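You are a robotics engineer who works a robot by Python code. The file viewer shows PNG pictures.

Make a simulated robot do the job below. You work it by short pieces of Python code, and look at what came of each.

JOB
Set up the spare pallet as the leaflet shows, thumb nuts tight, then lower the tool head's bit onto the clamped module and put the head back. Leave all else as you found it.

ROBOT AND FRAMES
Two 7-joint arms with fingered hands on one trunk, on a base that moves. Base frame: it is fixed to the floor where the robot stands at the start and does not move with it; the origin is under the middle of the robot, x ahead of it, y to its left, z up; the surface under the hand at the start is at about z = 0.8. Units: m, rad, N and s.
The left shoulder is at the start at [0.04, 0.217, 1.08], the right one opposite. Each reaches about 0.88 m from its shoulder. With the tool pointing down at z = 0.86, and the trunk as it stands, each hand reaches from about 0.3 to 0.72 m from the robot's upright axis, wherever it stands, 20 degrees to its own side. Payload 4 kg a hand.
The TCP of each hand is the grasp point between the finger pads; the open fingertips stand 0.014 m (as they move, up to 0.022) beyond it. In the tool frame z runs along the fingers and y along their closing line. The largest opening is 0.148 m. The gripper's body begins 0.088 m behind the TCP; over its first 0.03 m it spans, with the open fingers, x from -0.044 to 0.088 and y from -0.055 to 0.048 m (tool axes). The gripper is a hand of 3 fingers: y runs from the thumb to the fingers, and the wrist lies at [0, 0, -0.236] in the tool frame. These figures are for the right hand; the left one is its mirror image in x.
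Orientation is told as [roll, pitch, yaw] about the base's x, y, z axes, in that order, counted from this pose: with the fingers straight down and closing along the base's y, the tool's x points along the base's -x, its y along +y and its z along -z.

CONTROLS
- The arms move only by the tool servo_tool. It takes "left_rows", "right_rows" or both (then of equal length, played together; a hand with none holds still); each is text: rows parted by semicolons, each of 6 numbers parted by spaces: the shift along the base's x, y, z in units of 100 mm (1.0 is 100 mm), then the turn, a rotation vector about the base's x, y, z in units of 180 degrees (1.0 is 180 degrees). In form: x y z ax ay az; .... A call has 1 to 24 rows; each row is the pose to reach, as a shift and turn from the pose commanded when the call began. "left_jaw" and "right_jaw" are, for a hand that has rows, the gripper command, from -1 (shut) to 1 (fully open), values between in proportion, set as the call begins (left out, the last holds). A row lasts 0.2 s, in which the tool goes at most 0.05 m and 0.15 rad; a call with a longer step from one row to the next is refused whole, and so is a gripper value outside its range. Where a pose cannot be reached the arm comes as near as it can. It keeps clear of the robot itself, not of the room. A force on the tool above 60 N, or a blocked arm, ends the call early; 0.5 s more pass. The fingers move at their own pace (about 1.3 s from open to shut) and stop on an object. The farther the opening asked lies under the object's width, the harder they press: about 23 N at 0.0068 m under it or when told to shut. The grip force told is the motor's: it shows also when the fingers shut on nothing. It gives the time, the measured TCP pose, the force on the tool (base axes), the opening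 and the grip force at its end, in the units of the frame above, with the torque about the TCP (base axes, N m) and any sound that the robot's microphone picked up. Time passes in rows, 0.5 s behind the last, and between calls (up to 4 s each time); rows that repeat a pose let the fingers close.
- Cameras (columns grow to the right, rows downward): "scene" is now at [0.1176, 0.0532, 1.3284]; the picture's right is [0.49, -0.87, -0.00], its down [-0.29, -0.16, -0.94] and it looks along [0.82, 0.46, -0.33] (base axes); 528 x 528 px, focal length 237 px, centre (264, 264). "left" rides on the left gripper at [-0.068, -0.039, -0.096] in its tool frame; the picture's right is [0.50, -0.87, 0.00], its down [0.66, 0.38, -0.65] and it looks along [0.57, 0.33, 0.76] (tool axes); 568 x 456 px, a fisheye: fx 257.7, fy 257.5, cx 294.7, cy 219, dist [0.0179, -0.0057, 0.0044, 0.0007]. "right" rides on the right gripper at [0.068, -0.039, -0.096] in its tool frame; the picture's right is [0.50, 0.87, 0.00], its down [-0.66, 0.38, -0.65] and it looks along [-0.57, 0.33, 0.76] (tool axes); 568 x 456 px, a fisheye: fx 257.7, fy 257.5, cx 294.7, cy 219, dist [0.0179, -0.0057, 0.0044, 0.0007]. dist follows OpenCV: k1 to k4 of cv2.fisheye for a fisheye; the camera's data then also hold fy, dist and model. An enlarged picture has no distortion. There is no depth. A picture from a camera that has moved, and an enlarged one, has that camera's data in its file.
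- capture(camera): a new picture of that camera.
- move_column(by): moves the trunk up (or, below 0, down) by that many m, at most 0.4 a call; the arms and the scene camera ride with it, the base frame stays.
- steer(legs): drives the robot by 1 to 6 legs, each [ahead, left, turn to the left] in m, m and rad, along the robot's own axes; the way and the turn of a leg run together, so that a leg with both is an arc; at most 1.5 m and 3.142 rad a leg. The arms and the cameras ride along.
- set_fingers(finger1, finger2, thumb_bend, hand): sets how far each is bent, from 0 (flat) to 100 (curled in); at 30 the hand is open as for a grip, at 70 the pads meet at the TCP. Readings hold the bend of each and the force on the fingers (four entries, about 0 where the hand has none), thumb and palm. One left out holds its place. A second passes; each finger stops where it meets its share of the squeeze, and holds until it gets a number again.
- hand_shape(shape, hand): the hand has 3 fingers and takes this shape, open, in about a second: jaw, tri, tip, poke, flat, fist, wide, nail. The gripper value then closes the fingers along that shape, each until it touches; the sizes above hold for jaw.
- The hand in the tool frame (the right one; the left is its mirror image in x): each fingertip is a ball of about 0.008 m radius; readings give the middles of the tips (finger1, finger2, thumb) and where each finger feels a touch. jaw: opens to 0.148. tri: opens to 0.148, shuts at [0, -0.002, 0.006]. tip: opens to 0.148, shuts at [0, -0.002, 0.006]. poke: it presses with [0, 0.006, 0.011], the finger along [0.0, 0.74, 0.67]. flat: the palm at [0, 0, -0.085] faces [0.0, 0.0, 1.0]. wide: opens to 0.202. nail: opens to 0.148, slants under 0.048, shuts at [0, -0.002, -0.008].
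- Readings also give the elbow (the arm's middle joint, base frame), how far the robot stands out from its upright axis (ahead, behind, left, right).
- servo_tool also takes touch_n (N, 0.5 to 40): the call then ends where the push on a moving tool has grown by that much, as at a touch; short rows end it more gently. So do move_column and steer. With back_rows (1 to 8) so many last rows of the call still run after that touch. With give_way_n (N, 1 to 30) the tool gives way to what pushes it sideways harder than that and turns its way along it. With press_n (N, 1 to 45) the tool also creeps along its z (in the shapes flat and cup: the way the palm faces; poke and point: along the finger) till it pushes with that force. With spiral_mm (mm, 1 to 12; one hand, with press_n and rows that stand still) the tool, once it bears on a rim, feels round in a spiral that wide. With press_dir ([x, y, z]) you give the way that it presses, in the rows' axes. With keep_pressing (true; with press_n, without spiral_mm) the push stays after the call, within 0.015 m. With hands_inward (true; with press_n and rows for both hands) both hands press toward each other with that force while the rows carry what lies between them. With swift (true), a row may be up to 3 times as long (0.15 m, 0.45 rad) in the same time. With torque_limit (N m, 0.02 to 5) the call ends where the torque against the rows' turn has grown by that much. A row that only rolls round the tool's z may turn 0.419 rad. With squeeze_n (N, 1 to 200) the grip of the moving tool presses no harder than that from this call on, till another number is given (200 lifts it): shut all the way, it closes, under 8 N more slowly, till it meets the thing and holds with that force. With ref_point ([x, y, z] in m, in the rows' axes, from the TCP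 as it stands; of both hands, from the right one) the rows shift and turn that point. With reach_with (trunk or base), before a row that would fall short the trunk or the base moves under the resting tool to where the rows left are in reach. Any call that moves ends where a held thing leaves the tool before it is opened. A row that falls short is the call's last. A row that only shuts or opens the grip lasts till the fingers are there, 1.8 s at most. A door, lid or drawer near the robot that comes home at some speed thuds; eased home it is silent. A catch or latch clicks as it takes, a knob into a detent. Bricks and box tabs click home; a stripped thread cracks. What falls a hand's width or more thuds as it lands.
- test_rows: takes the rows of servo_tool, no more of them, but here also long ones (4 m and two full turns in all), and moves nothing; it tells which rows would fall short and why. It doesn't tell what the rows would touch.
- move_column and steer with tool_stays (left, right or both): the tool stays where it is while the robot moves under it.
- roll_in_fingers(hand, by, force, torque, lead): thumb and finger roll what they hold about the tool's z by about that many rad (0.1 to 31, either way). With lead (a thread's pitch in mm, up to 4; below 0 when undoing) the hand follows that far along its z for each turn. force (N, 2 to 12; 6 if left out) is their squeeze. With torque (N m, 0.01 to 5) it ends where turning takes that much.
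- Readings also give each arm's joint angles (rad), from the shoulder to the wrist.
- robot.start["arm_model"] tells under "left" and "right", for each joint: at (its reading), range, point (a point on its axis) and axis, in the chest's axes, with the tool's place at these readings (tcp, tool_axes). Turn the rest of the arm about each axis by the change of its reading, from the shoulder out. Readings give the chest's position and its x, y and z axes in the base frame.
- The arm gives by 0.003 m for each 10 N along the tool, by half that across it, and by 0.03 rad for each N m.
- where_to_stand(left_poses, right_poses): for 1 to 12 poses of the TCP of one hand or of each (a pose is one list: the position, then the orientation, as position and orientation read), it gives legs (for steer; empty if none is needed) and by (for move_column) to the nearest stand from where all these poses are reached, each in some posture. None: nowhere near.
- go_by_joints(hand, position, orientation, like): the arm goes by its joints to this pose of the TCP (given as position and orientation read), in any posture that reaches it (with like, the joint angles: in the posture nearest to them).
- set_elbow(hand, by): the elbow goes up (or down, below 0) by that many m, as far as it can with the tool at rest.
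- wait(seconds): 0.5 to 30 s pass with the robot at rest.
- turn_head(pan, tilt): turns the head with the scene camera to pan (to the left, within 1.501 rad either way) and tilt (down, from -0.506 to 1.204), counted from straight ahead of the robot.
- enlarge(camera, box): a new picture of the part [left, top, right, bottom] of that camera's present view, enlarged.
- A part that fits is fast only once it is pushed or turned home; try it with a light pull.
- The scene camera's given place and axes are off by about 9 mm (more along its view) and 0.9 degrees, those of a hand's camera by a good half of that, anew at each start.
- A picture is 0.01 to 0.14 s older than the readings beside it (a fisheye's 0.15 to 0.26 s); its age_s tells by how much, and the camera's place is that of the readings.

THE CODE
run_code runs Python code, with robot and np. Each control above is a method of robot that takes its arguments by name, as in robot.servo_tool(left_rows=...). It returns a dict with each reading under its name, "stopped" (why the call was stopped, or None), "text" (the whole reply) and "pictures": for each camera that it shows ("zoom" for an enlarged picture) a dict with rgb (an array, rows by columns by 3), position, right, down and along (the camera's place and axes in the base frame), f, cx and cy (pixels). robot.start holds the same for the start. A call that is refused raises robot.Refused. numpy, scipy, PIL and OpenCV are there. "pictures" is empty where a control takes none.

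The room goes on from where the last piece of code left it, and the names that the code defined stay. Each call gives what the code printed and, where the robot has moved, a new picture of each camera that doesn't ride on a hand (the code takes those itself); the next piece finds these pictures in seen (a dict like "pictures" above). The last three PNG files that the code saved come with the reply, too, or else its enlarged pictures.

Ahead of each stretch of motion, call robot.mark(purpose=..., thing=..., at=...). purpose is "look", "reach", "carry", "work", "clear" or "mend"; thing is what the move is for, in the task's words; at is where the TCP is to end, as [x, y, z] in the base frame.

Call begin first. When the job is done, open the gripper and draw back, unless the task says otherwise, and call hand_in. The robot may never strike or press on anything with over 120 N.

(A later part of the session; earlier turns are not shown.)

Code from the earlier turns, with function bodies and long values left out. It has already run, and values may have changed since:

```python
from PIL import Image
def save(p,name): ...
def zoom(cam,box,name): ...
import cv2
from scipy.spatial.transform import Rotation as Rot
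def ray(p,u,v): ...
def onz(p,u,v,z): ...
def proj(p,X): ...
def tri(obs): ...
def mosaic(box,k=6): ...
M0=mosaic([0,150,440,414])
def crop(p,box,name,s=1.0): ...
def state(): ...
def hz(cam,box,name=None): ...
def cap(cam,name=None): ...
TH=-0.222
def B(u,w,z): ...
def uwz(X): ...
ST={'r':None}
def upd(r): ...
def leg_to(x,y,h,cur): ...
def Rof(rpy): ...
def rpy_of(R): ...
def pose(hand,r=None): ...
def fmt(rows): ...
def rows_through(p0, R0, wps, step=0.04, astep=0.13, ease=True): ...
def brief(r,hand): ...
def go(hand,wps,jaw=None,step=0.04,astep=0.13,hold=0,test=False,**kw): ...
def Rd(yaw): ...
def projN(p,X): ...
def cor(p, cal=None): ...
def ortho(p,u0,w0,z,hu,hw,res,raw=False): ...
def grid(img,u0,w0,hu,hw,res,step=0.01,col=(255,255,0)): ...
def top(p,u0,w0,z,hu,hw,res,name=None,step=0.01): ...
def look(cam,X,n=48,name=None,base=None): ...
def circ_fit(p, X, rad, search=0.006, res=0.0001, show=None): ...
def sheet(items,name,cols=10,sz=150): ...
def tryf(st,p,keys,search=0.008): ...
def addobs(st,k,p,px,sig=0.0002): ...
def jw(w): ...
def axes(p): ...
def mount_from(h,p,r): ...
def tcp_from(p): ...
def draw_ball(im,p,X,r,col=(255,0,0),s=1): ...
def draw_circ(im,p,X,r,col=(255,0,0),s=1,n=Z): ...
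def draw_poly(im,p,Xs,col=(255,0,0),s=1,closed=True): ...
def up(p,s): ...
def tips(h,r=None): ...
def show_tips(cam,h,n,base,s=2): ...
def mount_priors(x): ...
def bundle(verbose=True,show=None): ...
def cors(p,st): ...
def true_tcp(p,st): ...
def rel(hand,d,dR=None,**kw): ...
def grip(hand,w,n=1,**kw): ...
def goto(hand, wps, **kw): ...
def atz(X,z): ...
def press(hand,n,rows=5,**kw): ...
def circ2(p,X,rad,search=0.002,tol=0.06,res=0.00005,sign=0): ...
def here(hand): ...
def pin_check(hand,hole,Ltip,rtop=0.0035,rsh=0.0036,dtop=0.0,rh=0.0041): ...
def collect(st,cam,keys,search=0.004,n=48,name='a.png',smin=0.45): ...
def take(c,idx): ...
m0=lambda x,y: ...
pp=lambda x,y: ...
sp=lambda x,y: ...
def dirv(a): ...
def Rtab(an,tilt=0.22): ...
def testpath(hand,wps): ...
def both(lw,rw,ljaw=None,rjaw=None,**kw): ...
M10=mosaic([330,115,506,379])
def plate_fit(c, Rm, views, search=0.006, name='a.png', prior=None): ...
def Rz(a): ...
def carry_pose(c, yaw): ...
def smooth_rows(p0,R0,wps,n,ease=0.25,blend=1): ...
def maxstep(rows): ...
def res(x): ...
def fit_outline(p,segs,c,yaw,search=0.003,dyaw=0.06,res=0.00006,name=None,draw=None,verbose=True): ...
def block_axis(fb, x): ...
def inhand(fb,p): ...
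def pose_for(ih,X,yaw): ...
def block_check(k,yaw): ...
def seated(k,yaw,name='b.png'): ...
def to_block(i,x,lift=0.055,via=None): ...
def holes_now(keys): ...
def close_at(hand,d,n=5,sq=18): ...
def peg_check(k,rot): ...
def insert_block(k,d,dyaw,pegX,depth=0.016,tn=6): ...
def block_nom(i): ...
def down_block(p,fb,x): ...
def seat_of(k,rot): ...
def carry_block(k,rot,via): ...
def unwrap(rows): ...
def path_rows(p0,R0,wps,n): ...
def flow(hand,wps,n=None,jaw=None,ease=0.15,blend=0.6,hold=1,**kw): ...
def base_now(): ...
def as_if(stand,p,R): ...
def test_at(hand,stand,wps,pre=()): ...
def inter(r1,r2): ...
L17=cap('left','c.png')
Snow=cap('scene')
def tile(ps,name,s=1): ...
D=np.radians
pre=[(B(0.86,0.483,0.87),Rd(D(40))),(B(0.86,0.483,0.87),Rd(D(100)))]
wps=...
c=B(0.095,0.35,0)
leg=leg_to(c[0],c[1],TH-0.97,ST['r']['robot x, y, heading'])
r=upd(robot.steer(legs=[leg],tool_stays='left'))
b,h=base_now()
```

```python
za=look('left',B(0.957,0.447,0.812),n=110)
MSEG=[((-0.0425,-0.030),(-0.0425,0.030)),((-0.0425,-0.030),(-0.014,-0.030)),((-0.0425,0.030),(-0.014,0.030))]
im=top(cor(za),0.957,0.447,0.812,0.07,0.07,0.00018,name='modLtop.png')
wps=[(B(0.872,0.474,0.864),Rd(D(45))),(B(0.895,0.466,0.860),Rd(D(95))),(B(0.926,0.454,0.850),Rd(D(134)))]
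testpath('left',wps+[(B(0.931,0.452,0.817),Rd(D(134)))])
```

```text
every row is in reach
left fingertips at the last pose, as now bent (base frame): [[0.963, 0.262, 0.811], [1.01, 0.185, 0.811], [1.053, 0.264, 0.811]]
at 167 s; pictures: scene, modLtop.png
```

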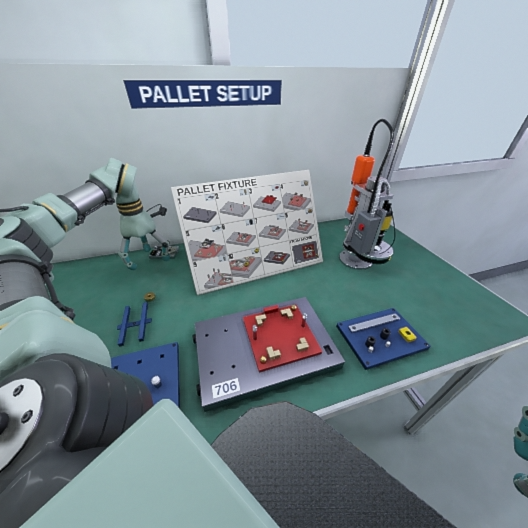

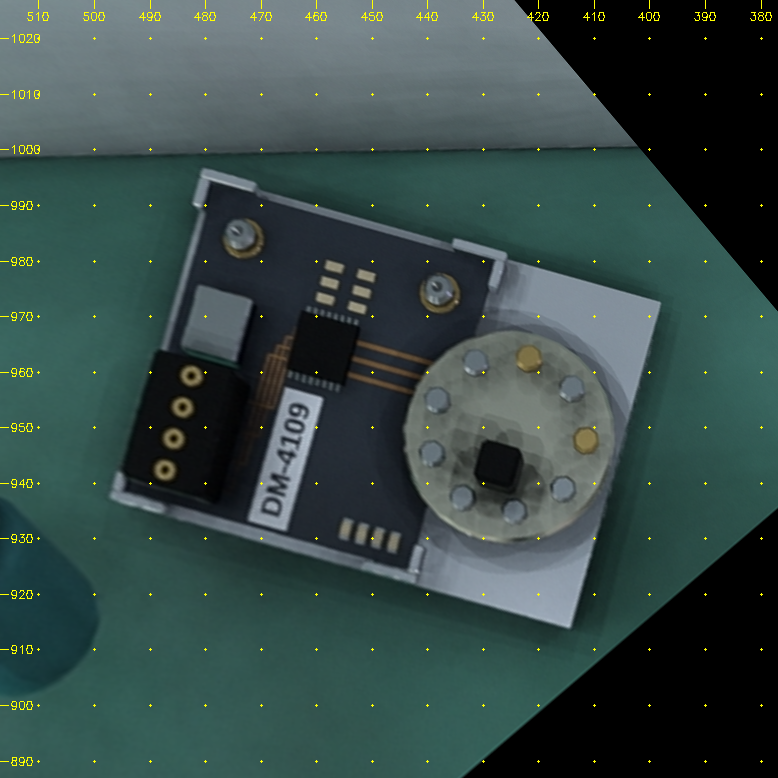

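```python
robot.mark(purpose='reach',thing='module',at=[float(x) for x in B(0.929,0.454,0.817)])
r=flow('left',wps,jaw=jw(0.110),swift=True)
print(r['left_fingertips'],r['left_joint angles'])
pl=cap('left','now_left.png')
za=look('left',B(0.950,0.447,0.812),n=150)
im=top(cor(za),0.95,0.447,0.812,0.075,0.075,0.0002,name='modLtop.png')
zs=look('scene',B(0.94,0.447,0.85),n=44,name='modS.png')
```

```text
t 170.5 stop: None | left uwz [0.9283 0.4542 0.8487] rpy [0.0, -0.006, 2.116] F [-0.2, 0.1, 0.5] M [0.01, -0.01, -0.02] w 0.1096 g 0.0 ff [0.0, 0.0, 0.0, 0.1, 0.1, 0.0]
    ["left joints allow a turn about the tool's z of: [3.491, -2.443]"]
   rows 16 cam-tcp [927.7 453.7 847.9] aim [926. 454. 850.]
[[-0.0538, 0.0316, 0.0052], [0.0545, 0.0308, 0.0053], [0.0004, -0.0616, 0.0059]] [1.656, 1.318, -1.639, 0.719, -2.203, 1.948, 0.511]
at 170 s; pictures: scene, now_left.png, modLtop.png, modS.png
```

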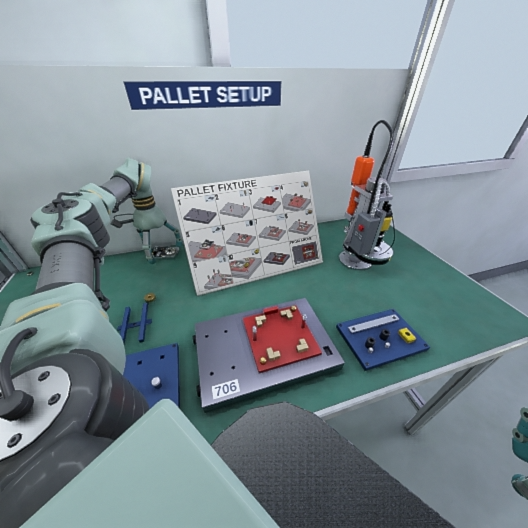

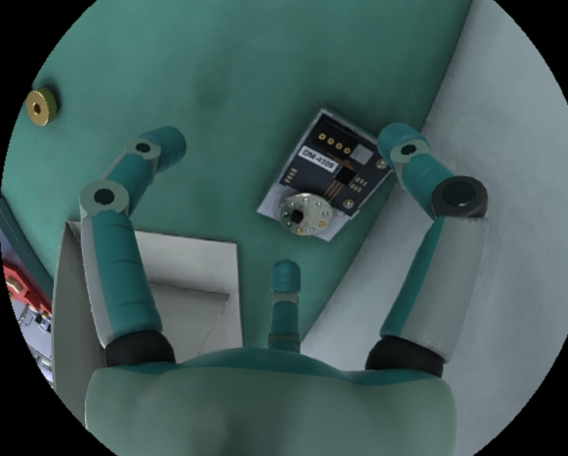

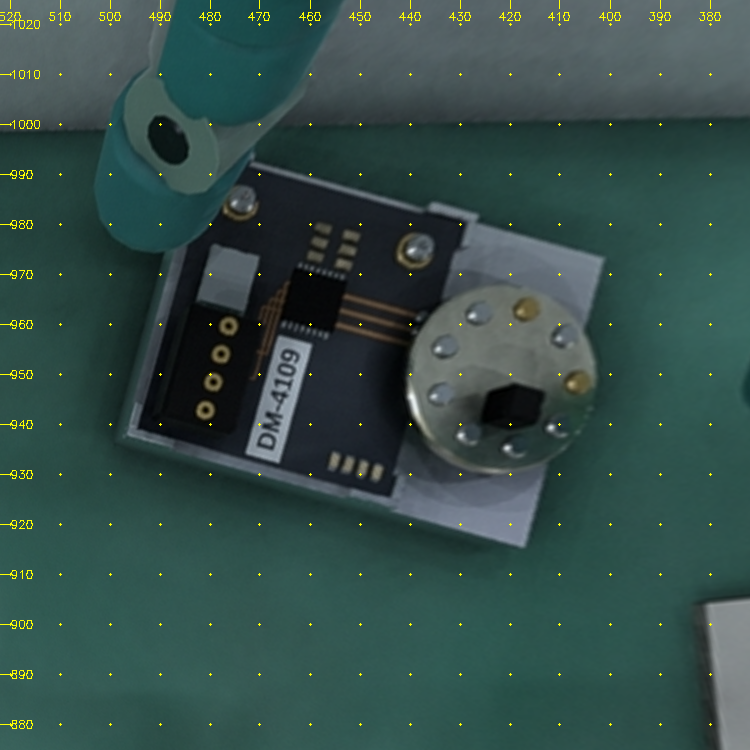

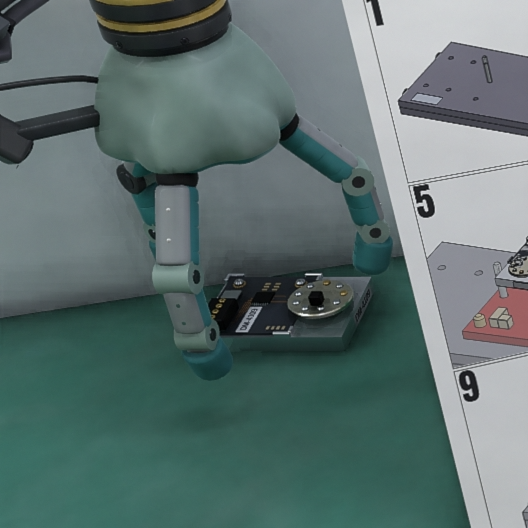

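```python
Lm2=look('left',B(0.955,0.447,0.812),n=70,name='modL.png')
t,R=tcp_from(Lm2); print(uwz(t),uwz(cor(Lm2)['position']))
print(uwz(cor(L17)['position']),L17['rgb'].shape)
im=up(cor(Lm2),2) if False else None
```

```text
[0.9272 0.4532 0.8472] [0.9145 0.5322 0.9496]
[0.9069 0.4177 0.9632] (456, 568, 3)
at 170 s; pictures: modL.png
```

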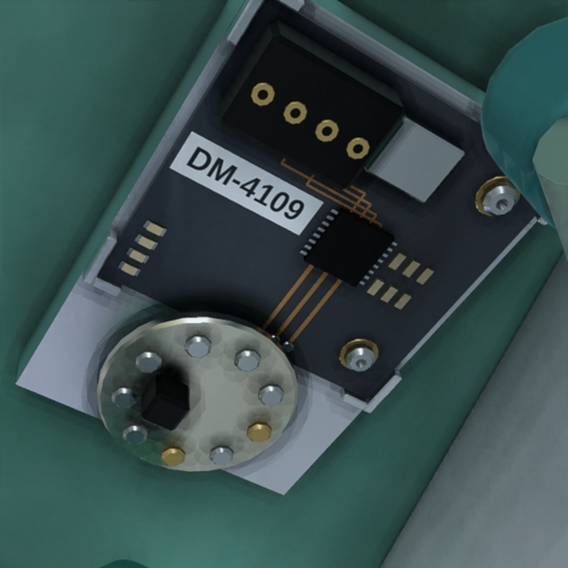

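```python
Lm2=look('left',B(0.955,0.455,0.812),n=85)
im=top(cor(Lm2),0.955,0.45,0.801,0.055,0.06,0.00013,name='modLtop.png',step=0.005)
g=np.clip((im/255.)**0.6*255,0,255).astype(np.uint8); Image.fromarray(g).save('modLtop.png')
```

```text
at 170 s; pictures: modLtop.png
```

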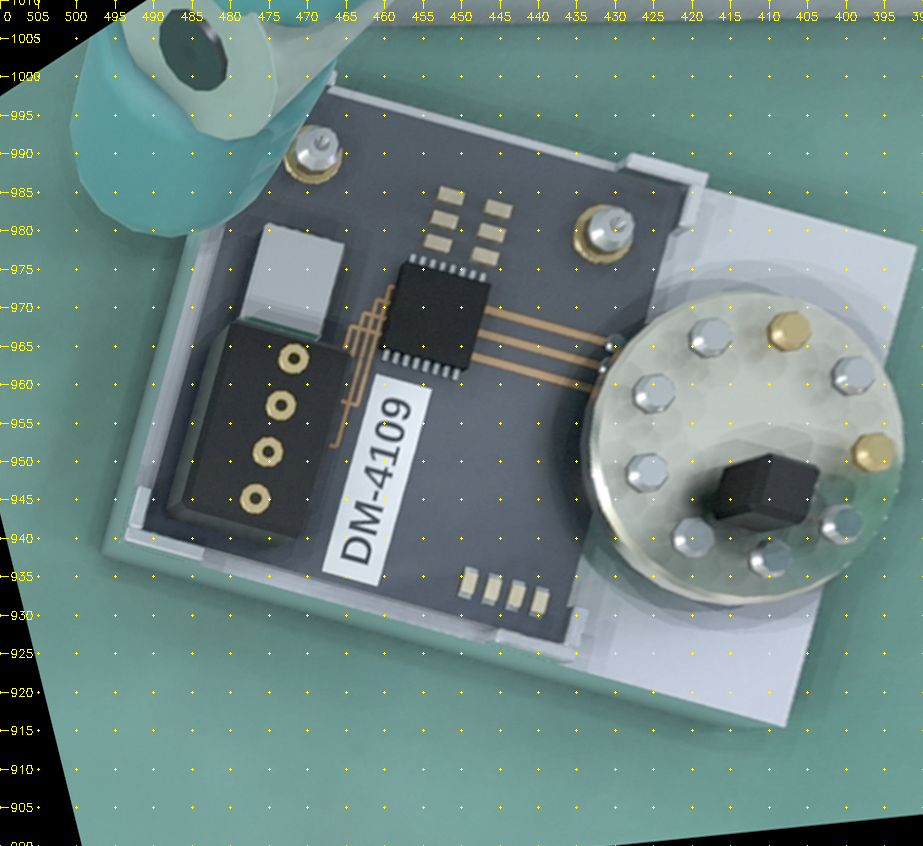

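```python
t,R=tcp_from(Lm2); p0,R0=here('left')
tg=atz(p0+B(0.0021,0.0016,0),0.8175)
r=goto('left',[(atz(tg,0.835),Rd(D(134.1)),0.015),(tg,None,0.006)],touch_n=4)
print(r['left_fingertips'])
pl=cap('left','now_left.png')
zs=look('scene',B(0.94,0.447,0.83),n=44,name='modS.png')
```

```text
t 172.2 stop: None | left uwz [0.9283 0.4562 0.8187] rpy [0.003, 0.005, 2.113] F [0.1, -0.1, -0.8] M [0.01, -0.01, 0.01] w 0.1096 g 0.1 ff [0.0, 0.0, 0.0, 0.0, 0.0, 0.0]
    ["left joints allow a turn about the tool's z of: [3.491, -2.443]"]
   cam-tcp [928.1 455.9 819. ] [0.0044 0.0041 2.3355] aim [929.8 455.3 817.5]
[[-0.0538, 0.0316, 0.0052], [0.0545, 0.0308, 0.0053], [0.0004, -0.0616, 0.0059]]
at 172 s; pictures: scene, now_left.png, modS.png
```

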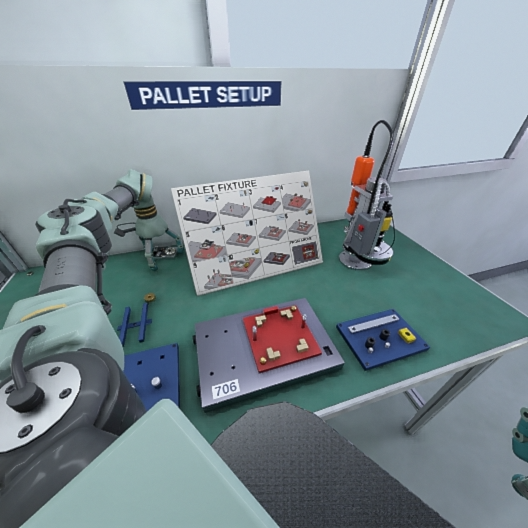

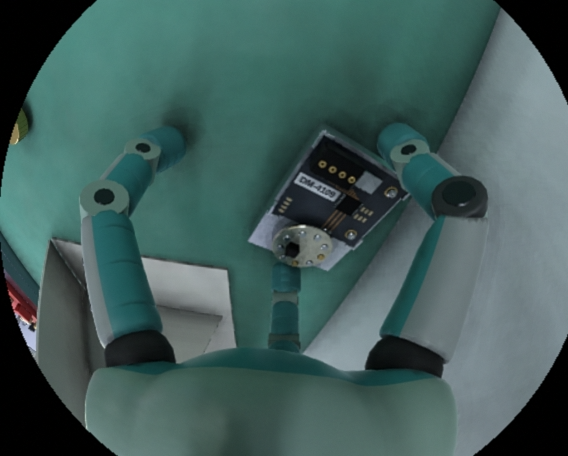

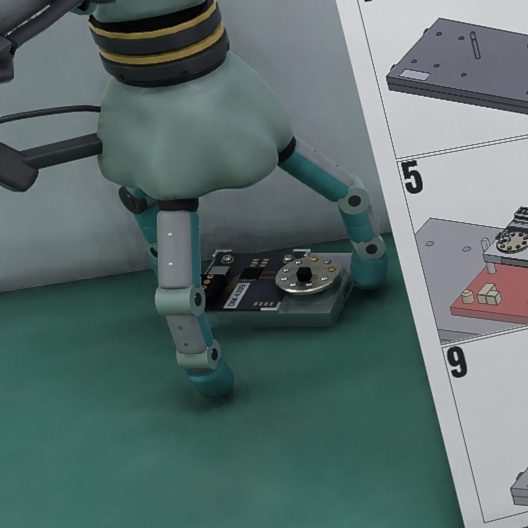

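```python
r=close_at('left',B(0.0015,-0.0005,-0.0015),n=6,sq=14)
print(r['left_fingertips'],r['left_bend']); print([l for l in r['text'].split('\n') if 'touch' in l])
pl=cap('left','now_left.png')
zs=look('scene',B(0.94,0.447,0.83),n=44,name='modS.png')
```

```text
t 174.0 stop: None | left uwz [0.9287 0.4562 0.8179] rpy [0.003, 0.005, 2.113] F [0.1, 0.4, 0.7] M [-0.02, 0.0, 0.02] w 0.0932 g 0.1 ff [0.0, 0.1, 0.1, 0.0, 0.1, 0.0]
    ["left joints allow a turn about the tool's z of: [3.491, -2.443]"]
None
[[-0.0382, 0.0227, 0.0055], [0.0503, 0.0289, 0.0055], [-0.0005, -0.0605, 0.006]] [50.0, 43.0, 42.0]
[]
at 174 s; pictures: scene, now_left.png, modS.png
```

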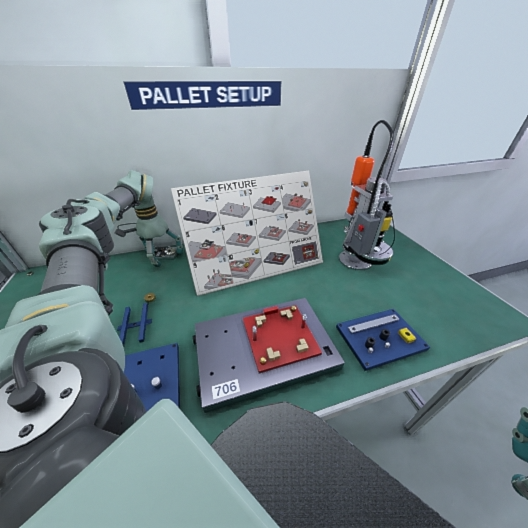

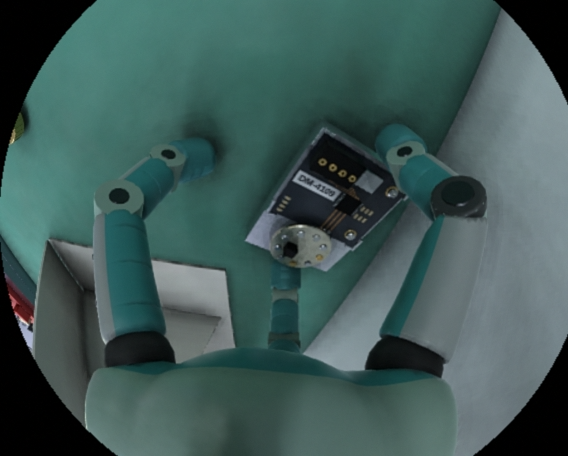

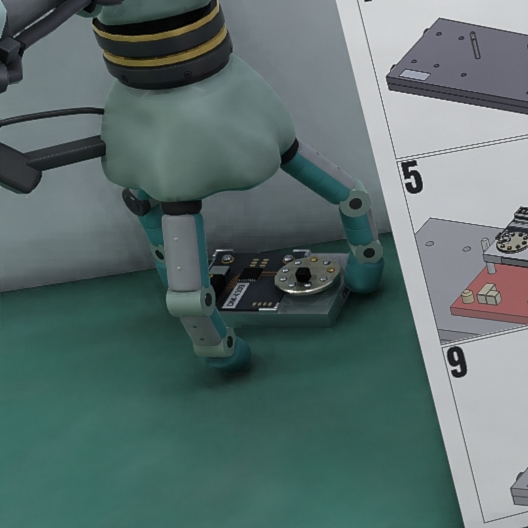

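```python
r=upd(robot.servo_tool(left_rows='; '.join(['0 0 0 0 0 0']*6))); brief(r,'left')
print(r['left_fingertips'],r['left_bend']); print([l for l in r['text'].split('\n') if 'touch' in l])
pl=cap('left','now_left.png')
```

```text
t 177.6 stop: None | left uwz [0.9286 0.4563 0.8183] rpy [0.006, 0.007, 2.114] F [0.8, 0.8, 1.6] M [-0.09, 0.04, -0.01] w 0.0702 g 13.8 ff [8.5, 10.9, 0.0, 0.1, 11.2, 0.0]
    ["left joints allow a turn about the tool's z of: [3.491, -2.443]"]
[[-0.0027, 0.0023, 0.0026], [0.0465, 0.0293, 0.0065], [0.0001, -0.0549, 0.0068]] [72.0, 44.0, 45.0]
['left_touch: [[0.0019, 0.0013, 0.0052], [0.0449, 0.0238, 0.0086], [0.0032, -0.0493, 0.0069]]']
at 178 s; pictures: scene, now_left.png
```

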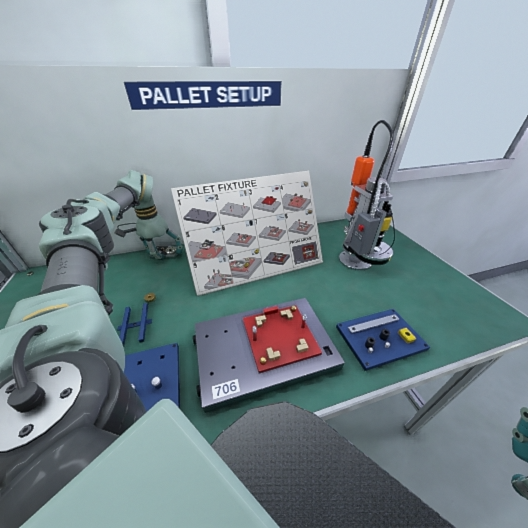

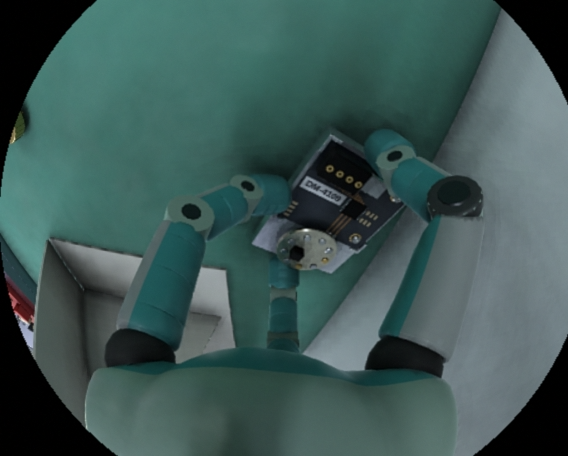

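```python
p0,R0=here('left'); print(uwz(p0))
tg=B(0.862,0.496,p0[2]+0.0005)
robot.mark(purpose='carry',thing='module',at=[float(x) for x in tg])
r=flow('left',[(p0+B(-0.004,0.001,0.008),None,0.012),(atz(tg,p0[2]+0.009)+B(0.004,-0.002,0),Rd(D(115)),0.035),(tg,Rd(D(114)),0.01)],blend=0.5)
print(r['left_fingertips'])
pl=cap('left','now_left.png')
za=look('left',B(0.885,0.48,0.812),n=120)
im=top(cor(za),0.885,0.48,0.811,0.07,0.07,0.00018,name='modLtop.png')
zs=look('scene',B(0.885,0.48,0.83),n=44,name='modS.png')
```

```text
[0.9293 0.4555 0.8177]
t 179.4 stop: None | left uwz [0.8624 0.4959 0.8216] rpy [-0.004, 0.01, 1.775] F [1.1, -0.4, 8.6] M [-0.37, 0.06, 0.09] w 0.06 g 14.1 ff [2.5, 19.9, 0.0, 0.1, 13.3, 0.0]
    ["left joints allow a turn about the tool's z of: [3.316, -2.443]"]
   rows 5 cam-tcp [862.3 496.5 821.9] aim [862.  496.  818.2]
[[0.0052, -0.0023, 0.0017], [0.0449, 0.0261, 0.0042], [0.0002, -0.0496, 0.0047]]
at 179 s; pictures: scene, now_left.png, modLtop.png, modS.png
```

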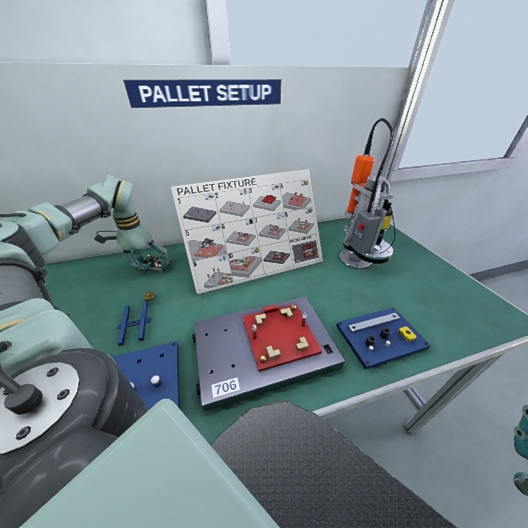

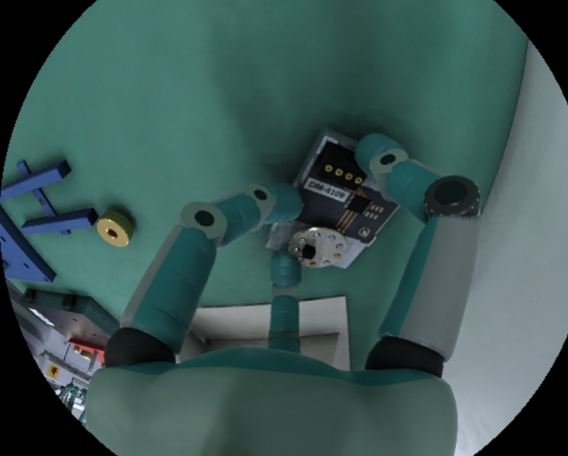

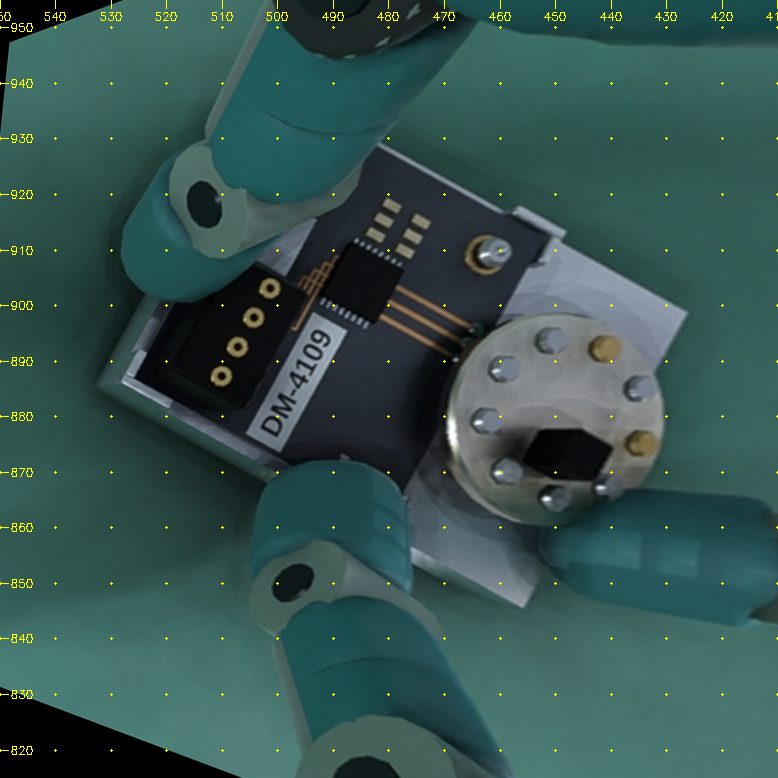

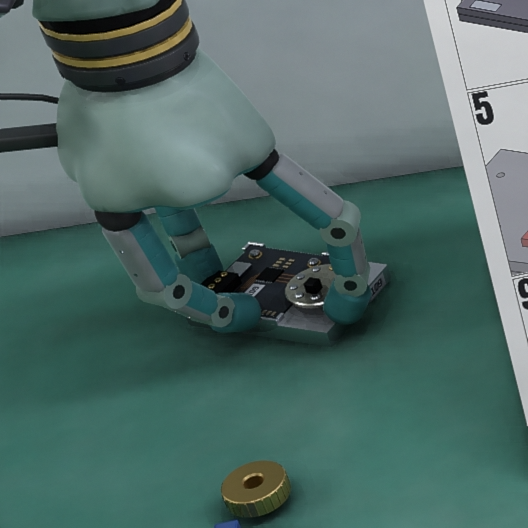

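```python
robot.mark(purpose='clear',thing='module',at=[float(x) for x in B(0.862,0.496,0.823)])
r=upd(robot.servo_tool(left_rows=fmt([[0,0,0.045,0,0,0]]*4),left_jaw=jw(0.124))); brief(r,'left')
print(r['left_fingertips'])
pl=cap('left','now_left.png')
Lm3=look('left',B(0.885,0.48,0.812),n=95)
im=top(cor(Lm3),0.885,0.48,0.8105,0.06,0.06,0.00015,name='modLtop.png')
zs=look('scene',B(0.885,0.48,0.81),n=30,name='modS.png')
```

```text
t 180.7 stop: None | left uwz [0.8624 0.4964 0.8218] rpy [-0.005, -0.003, 1.778] F [0.2, -0.1, 0.6] M [-0.06, 0.01, -0.02] w 0.1236 g 0.1 ff [0.1, 0.0, 0.1, 0.1, 0.0, 0.1]
    ["left joints allow a turn about the tool's z of: [3.316, -2.443]"]
[[-0.06, 0.0347, 0.0063], [0.0613, 0.0356, 0.0062], [0.0005, -0.0702, 0.0062]]
at 181 s; pictures: scene, now_left.png, modLtop.png, modS.png
```

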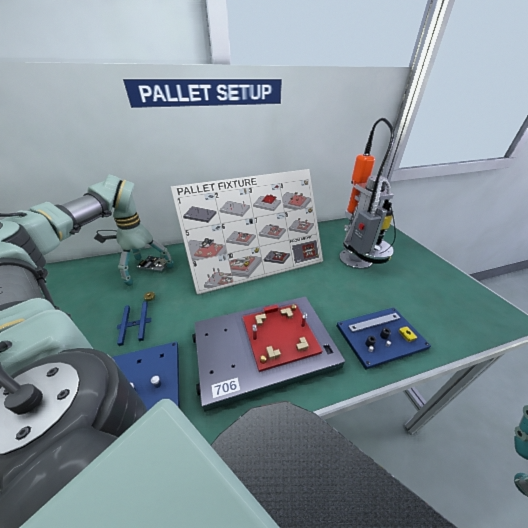

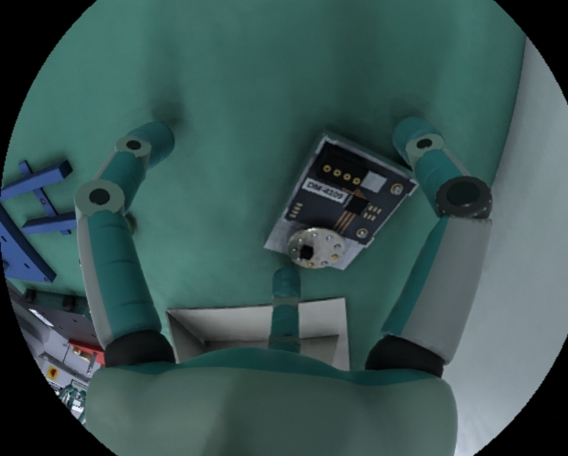

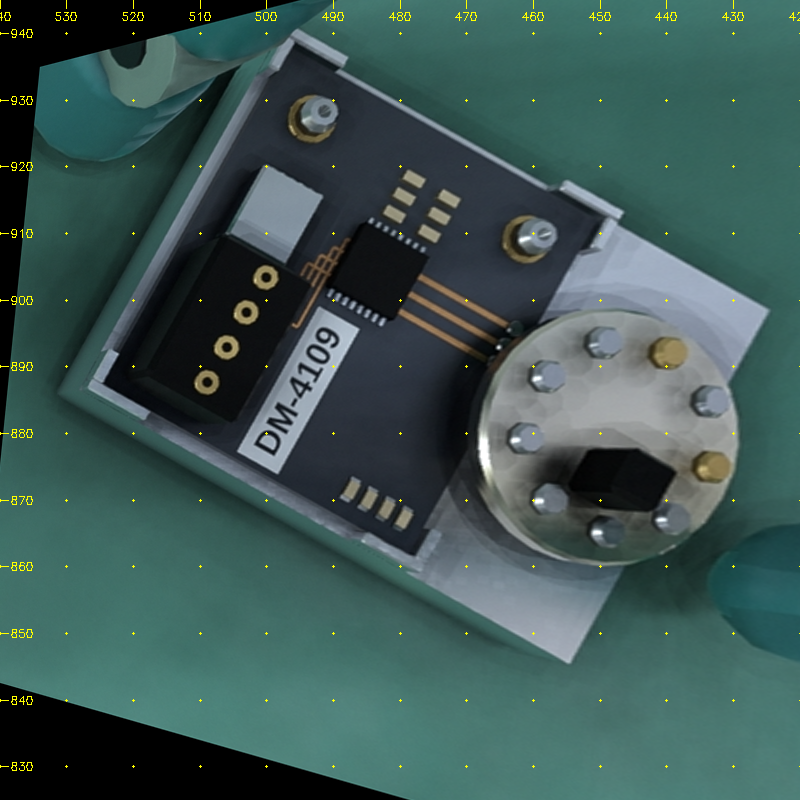

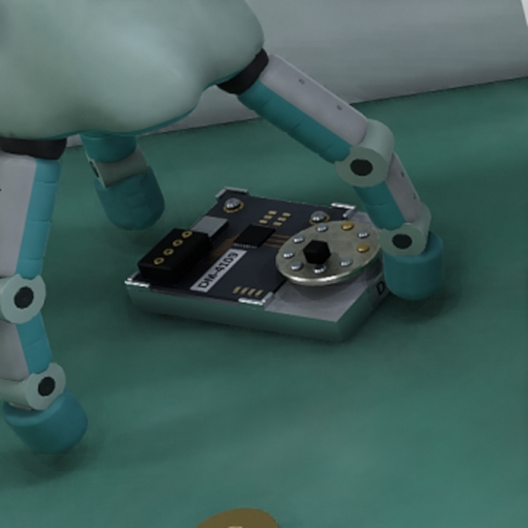

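```python
HL,HW=0.04175,0.030
MTOP=[((-HL,-HW),(-HL,-0.016)),((-HL,0.016),(-HL,HW)),((-HL,-HW),(-0.016,-HW)),((-HL,HW),(-0.016,HW))]
f=fit_outline(cor(Lm3),MTOP,B(0.8924,0.4767,0.8115),D(60.7),search=0.002,dyaw=0.03,name='modLtop.png',res=0.00015)
cM,phi=f['X'],f['yaw']
t,R=tcp_from(Lm3); p0,R0=here('left'); print(uwz(t),uwz(p0))
ax=cM-0.006*dirv(phi)+(p0-t)
wps=[(atz(p0+(ax-p0)*0.7,0.8215),Rd(D(108)),0.02),(atz(ax,0.820),Rd(phi+D(30)),0.02)]
rows=smooth_rows(p0,R0,wps,30,0.15,0.6)
def clear(rows,rr):
    m=1
    for row in rows:
        p=p0+row[:3]/10; Rr=Rot.from_rotvec(row[3:]*np.pi).as_matrix()@R0
        for tp in ([-.866,.5,0],[.866,.5,0],[0,-1,0]):
            q=Rz(phi).T@(p+Rr@(np.array(tp)*rr)-cM); d=np.maximum(np.abs(q[:2])-[HL,HW],0); m=min(m,np.linalg.norm(d))
    return m
print(clear(rows,0.070),uwz(ax))
```

```text
outline [892.4  477.04 811.5 ] yaw 1.0567 score 0.49
[0.8634 0.4963 0.8225] [0.8629 0.4963 0.8221]
0.008017297340749461 [0.8889 0.4719 0.8112]
at 181 s; pictures: modLtop.png
```

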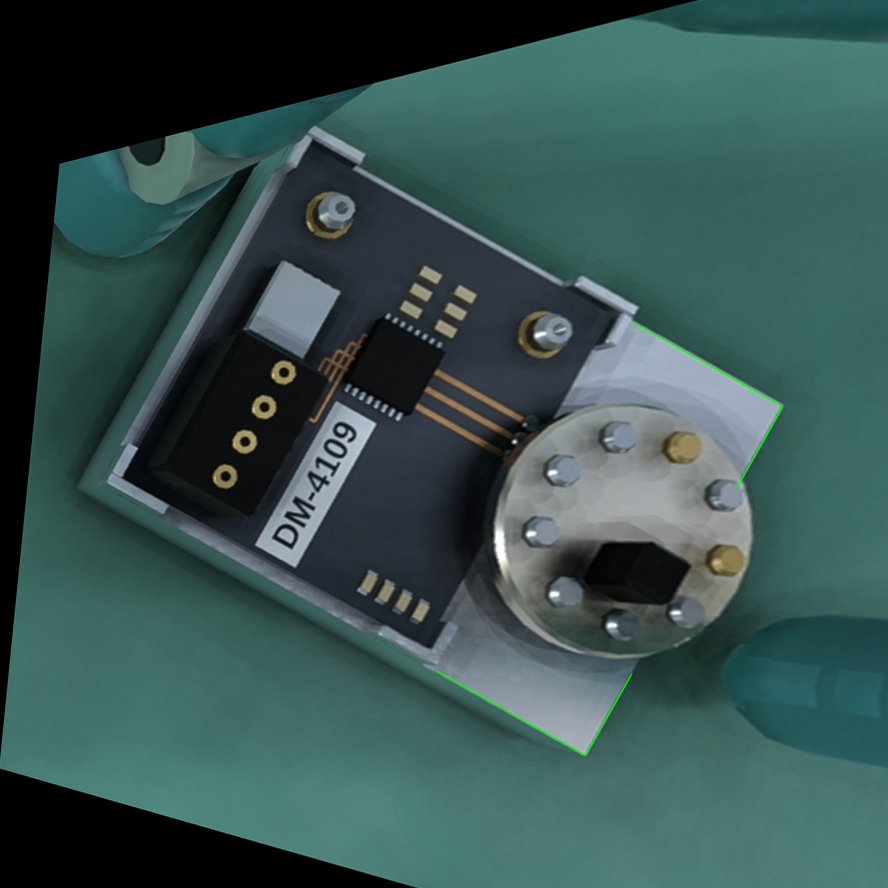

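```python
res=[]
for fr in [0.5,0.7,0.85,1.0]:
  for ps in [114,110,105,100]:
    for ex in [0,0.005,0.01]:
        w_=[(atz(p0+(ax-p0)*fr+ex*dirv(phi),0.8215),Rd(D(ps)),0.02),(atz(ax,0.820),Rd(phi+D(30)),0.02)]
        rows=smooth_rows(p0,R0,w_,30,0.15,0.6); res.append((round(clear(rows,0.070),4),round(clear(rows,0.076),4),fr,ps,ex))
print(sorted(res)[::-1][:12])
```

```text
[(np.float64(0.0172), np.float64(0.0221), 1.0, 114, 0.01), (np.float64(0.0172), np.float64(0.0221), 0.85, 114, 0.01), (np.float64(0.0167), np.float64(0.0215), 0.85, 110, 0.01), (np.float64(0.0161), np.float64(0.0209), 1.0, 110, 0.01), (np.float64(0.0157), np.float64(0.0217), 0.7, 110, 0.01), (np.float64(0.0156), np.float64(0.0216), 0.7, 114, 0.01), (np.float64(0.0149), np.float64(0.0201), 0.85, 114, 0.005), (np.float64(0.0146), np.float64(0.0195), 0.7, 105, 0.01), (np.float64(0.0145), np.float64(0.0196), 1.0, 114, 0.005), (np.float64(0.0143), np.float64(0.0192), 0.85, 105, 0.01), (np.float64(0.0139), np.float64(0.0189), 1.0, 105, 0.01), (np.float64(0.0132), np.float64(0.0192), 0.5, 114, 0.01)]
at 181 s; pictures: none, as the robot has not moved
```

```python
robot.mark(purpose='reach',thing='module',at=[float(x) for x in atz(ax,0.817)])
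wps=[(atz(p0+(ax-p0)*0.85+0.01*dirv(phi),0.8215),Rd(D(112)),0.02),(atz(ax,0.8205),Rd(phi+D(30)),0.02)]
r=flow('left',wps)
Lm4=look('left',cM,n=100)
f=fit_outline(cor(Lm4),MTOP,cM,phi,search=0.004,dyaw=0.03,name='modLtop.png',res=0.00015)
t,R=tcp_from(Lm4); print('axis in module',Rz(f['yaw']).T@(t-f['X']), np.degrees(rpy_of(R)[2]-TH-f['yaw']))
pl=cap('left','now_left.png')
```

```text
t 182.2 stop: None | left uwz [0.8893 0.4711 0.821 ] rpy [0.007, 0.001, 1.351] F [0.5, -0.5, 0.5] M [0.03, 0.02, -0.01] w 0.1235 g 0.1 ff [0.0, 0.1, 0.0, 0.1, 0.0, 0.0]
    ["left joints allow a turn about the tool's z of: [2.967, -2.967]"]
   rows 5 cam-tcp [889.5 470.4 820.8] aim [888.9 471.9 820.5]
outline [893.9  475.15 811.5 ] yaw 1.0403 score 0.66
axis in module [-0.0068  0.001   0.0091] 30.51218752896808
at 182 s; pictures: scene, modLtop.png, now_left.png
```

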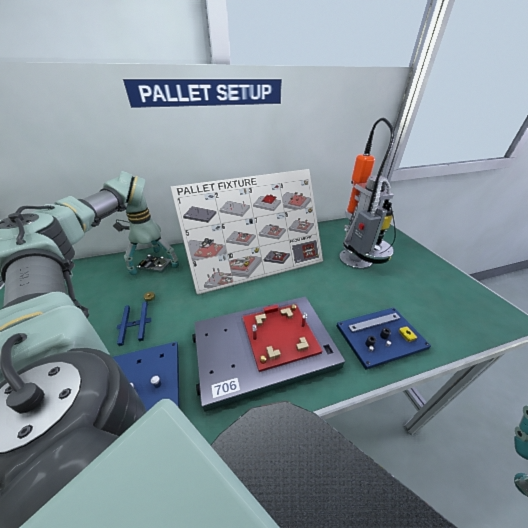

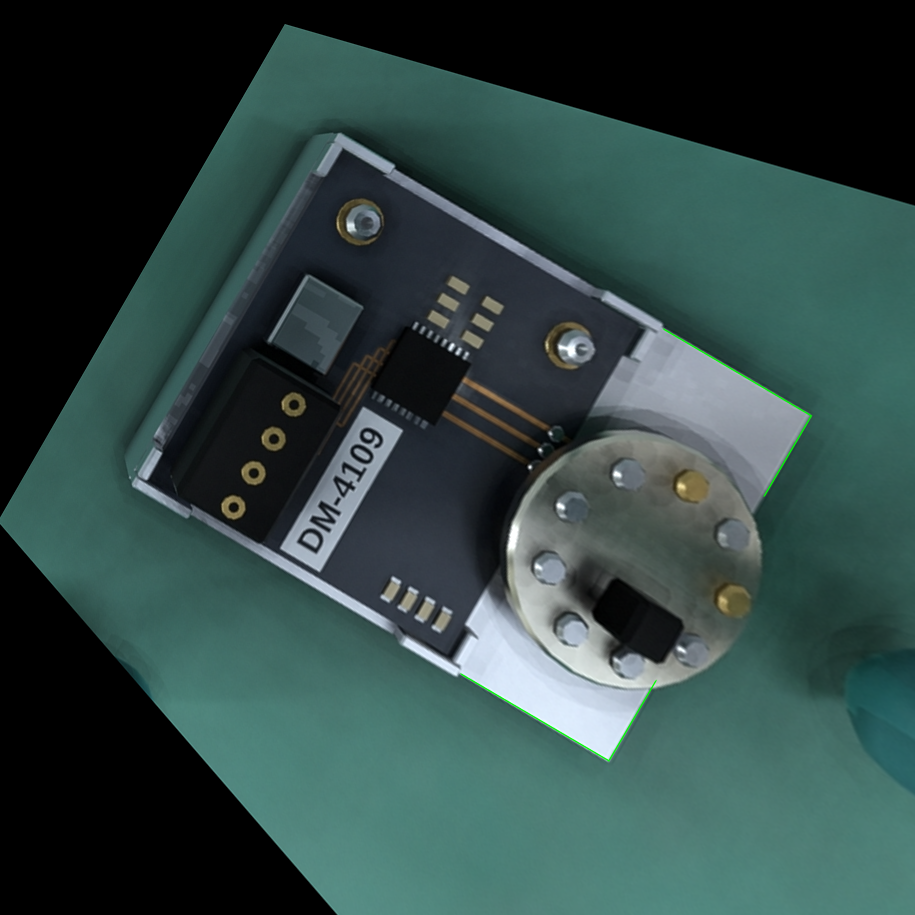

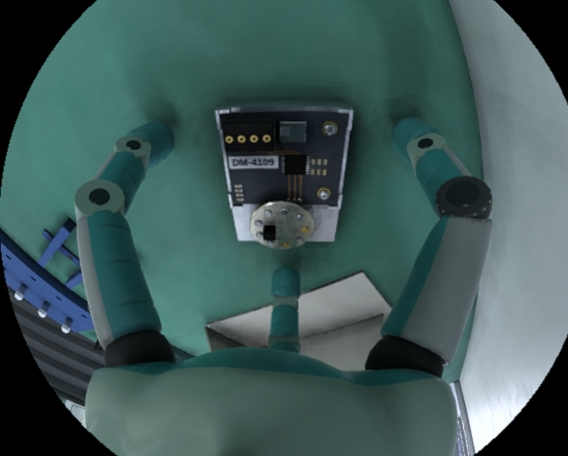

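```python
p0,R0=here('left')
d=Rz(f['yaw'])@np.array([0.0006,-0.001,0])
r=goto('left',[(atz(p0+d,0.8145),Rd(f['yaw']+D(30)),0.0016)],touch_n=2.5,jaw=jw(0.084))
print(r['left_fingertips'])
```

```text
t 183.6 stop: None | left uwz [0.8905 0.4725 0.8142] rpy [-0.004, -0.004, 1.342] F [0.2, 0.1, 1.9] M [-0.01, 0.02, -0.01] w 0.083 g 0.1 ff [0.0, 1.6, 0.0, 0.0, 0.1, 0.0]
    ["left joints allow a turn about the tool's z of: [2.967, -2.967]"]
   cam-tcp [890.  472.1 814.5] [-0.0032 -0.0046  1.5641] aim [890.6 470.4 814.5]
[[-0.043, 0.0235, 0.0061], [0.0418, 0.0242, 0.0055], [-0.0005, -0.0507, 0.0058]]
at 184 s; pictures: scene
```

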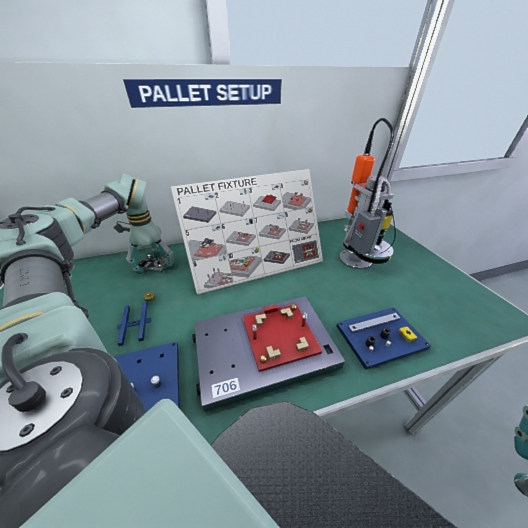

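```python
r=close_at('left',B(0.0003,-0.001,0.0008),n=5,sq=16)
print(r['left_fingertips'],r['left_bend']); print([l for l in r['text'].split('\n') if 'touch' in l])
Lm5=look('left',cM,n=100)
f=fit_outline(cor(Lm5),MTOP,f['X'],f['yaw'],search=0.003,dyaw=0.04,name='modLtop.png',res=0.00015)
t,R=tcp_from(Lm5); print('axis in module',Rz(f['yaw']).T@(t-f['X']), np.degrees(rpy_of(R)[2]-TH-f['yaw']))
pl=cap('left','now_left.png')
zs=look('scene',B(0.885,0.48,0.81),n=36,name='modS.png')
```

```text
t 185.0 stop: None | left uwz [0.8893 0.4717 0.8159] rpy [-0.004, -0.002, 1.341] F [0.7, 0.2, -0.6] M [0.05, -0.01, 0.05] w 0.067 g 16.1 ff [12.6, 11.4, 0.0, 0.1, 12.9, 0.0]
    ["left joints allow a turn about the tool's z of: [2.967, -2.967]"]
[[-0.0318, 0.017, 0.0046], [0.0307, 0.0172, 0.0053], [-0.0024, -0.037, 0.0066]]
[[-0.0353, 0.0221, 0.0048], [0.0343, 0.0201, 0.0045], [-0.0001, -0.0422, 0.0062]] [52.0, 53.0, 51.0]
['left_touch: [[-0.0318, 0.017, 0.0046], [0.0307, 0.0172, 0.0053], [-0.0024, -0.037, 0.0066]]']
outline [894.67 479.58 811.5 ] yaw 1.0552 score 0.47
axis in module [-0.0093 -0.0001  0.0041] 29.087452263605122
at 185 s; pictures: scene, modLtop.png, now_left.png, modS.png
```

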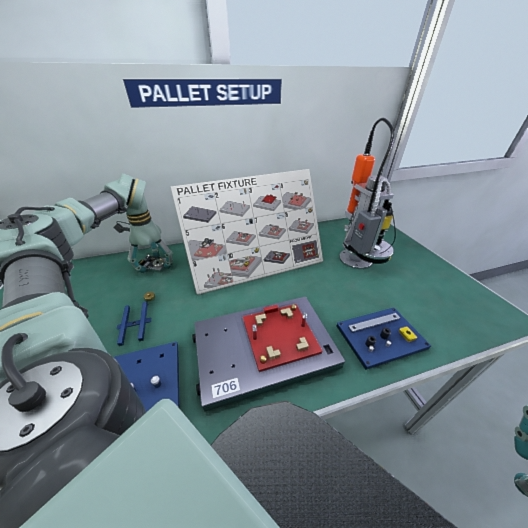

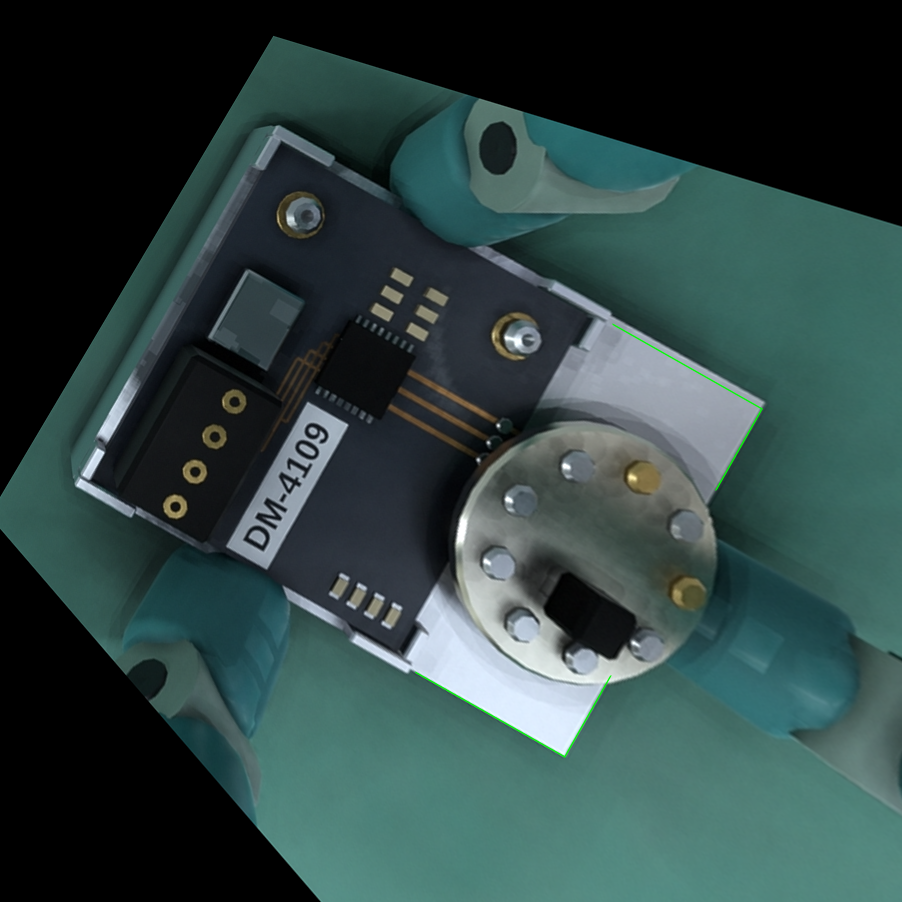

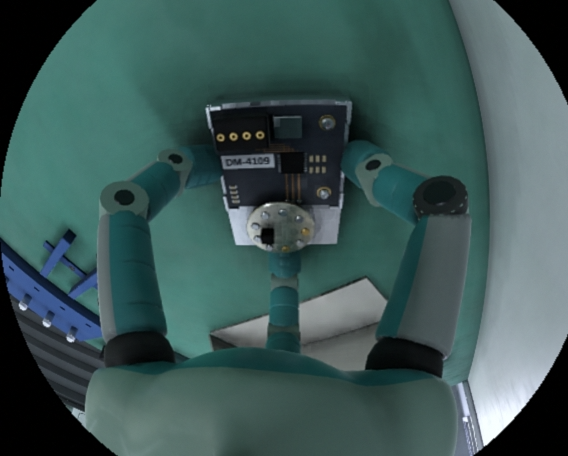

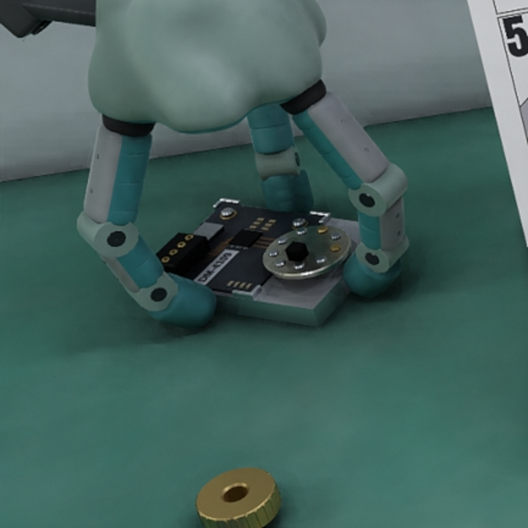

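```python
f4=fit_outline(cor(Lm4),MTOP,cM,phi,search=0.004,dyaw=0.03,res=0.00015)
def mod_ortho(p,c,R,z,res=0.00012,hx=0.05,hy=0.038):
    # picture of the plane z (module frame)
    xs=hx-(np.arange(int(2*hx/res))+.5)*res; ys=hy-(np.arange(int(2*hy/res))+.5)*res
    Xg,Yg=np.meshgrid(xs,ys,indexing='ij'); P=np.stack([Xg,Yg,np.full_like(Xg,z)],-1).reshape(-1,3)@R.T+c
    uv=projN(p,P); uv=np.array(uv); uv=uv if uv.shape[-1]==2 else uv.T
    uv=uv.reshape(len(xs),len(ys),2).astype(np.float32)
    return cv2.remap(p['rgb'],uv[...,0]-0.5,uv[...,1]-0.5,cv2.INTER_LINEAR)
REF=mod_ortho(cor(Lm4),f4['X'],Rz(f4['yaw']),0.001)
Image.fromarray(np.hstack([REF,mod_ortho(cor(Lm5),f['X'],Rz(f['yaw']),0.001)])).save('t.png')
zn=look('scene',B(0.498,0.177,0.84),n=44)
im=top(cor(zn),0.498,0.177,0.8456,0.075,0.075,0.00018,name='nest.png')
```

```text
outline [893.9  475.15 811.5 ] yaw 1.0403 score 0.66
at 185 s; pictures: t.png, nest.png
```

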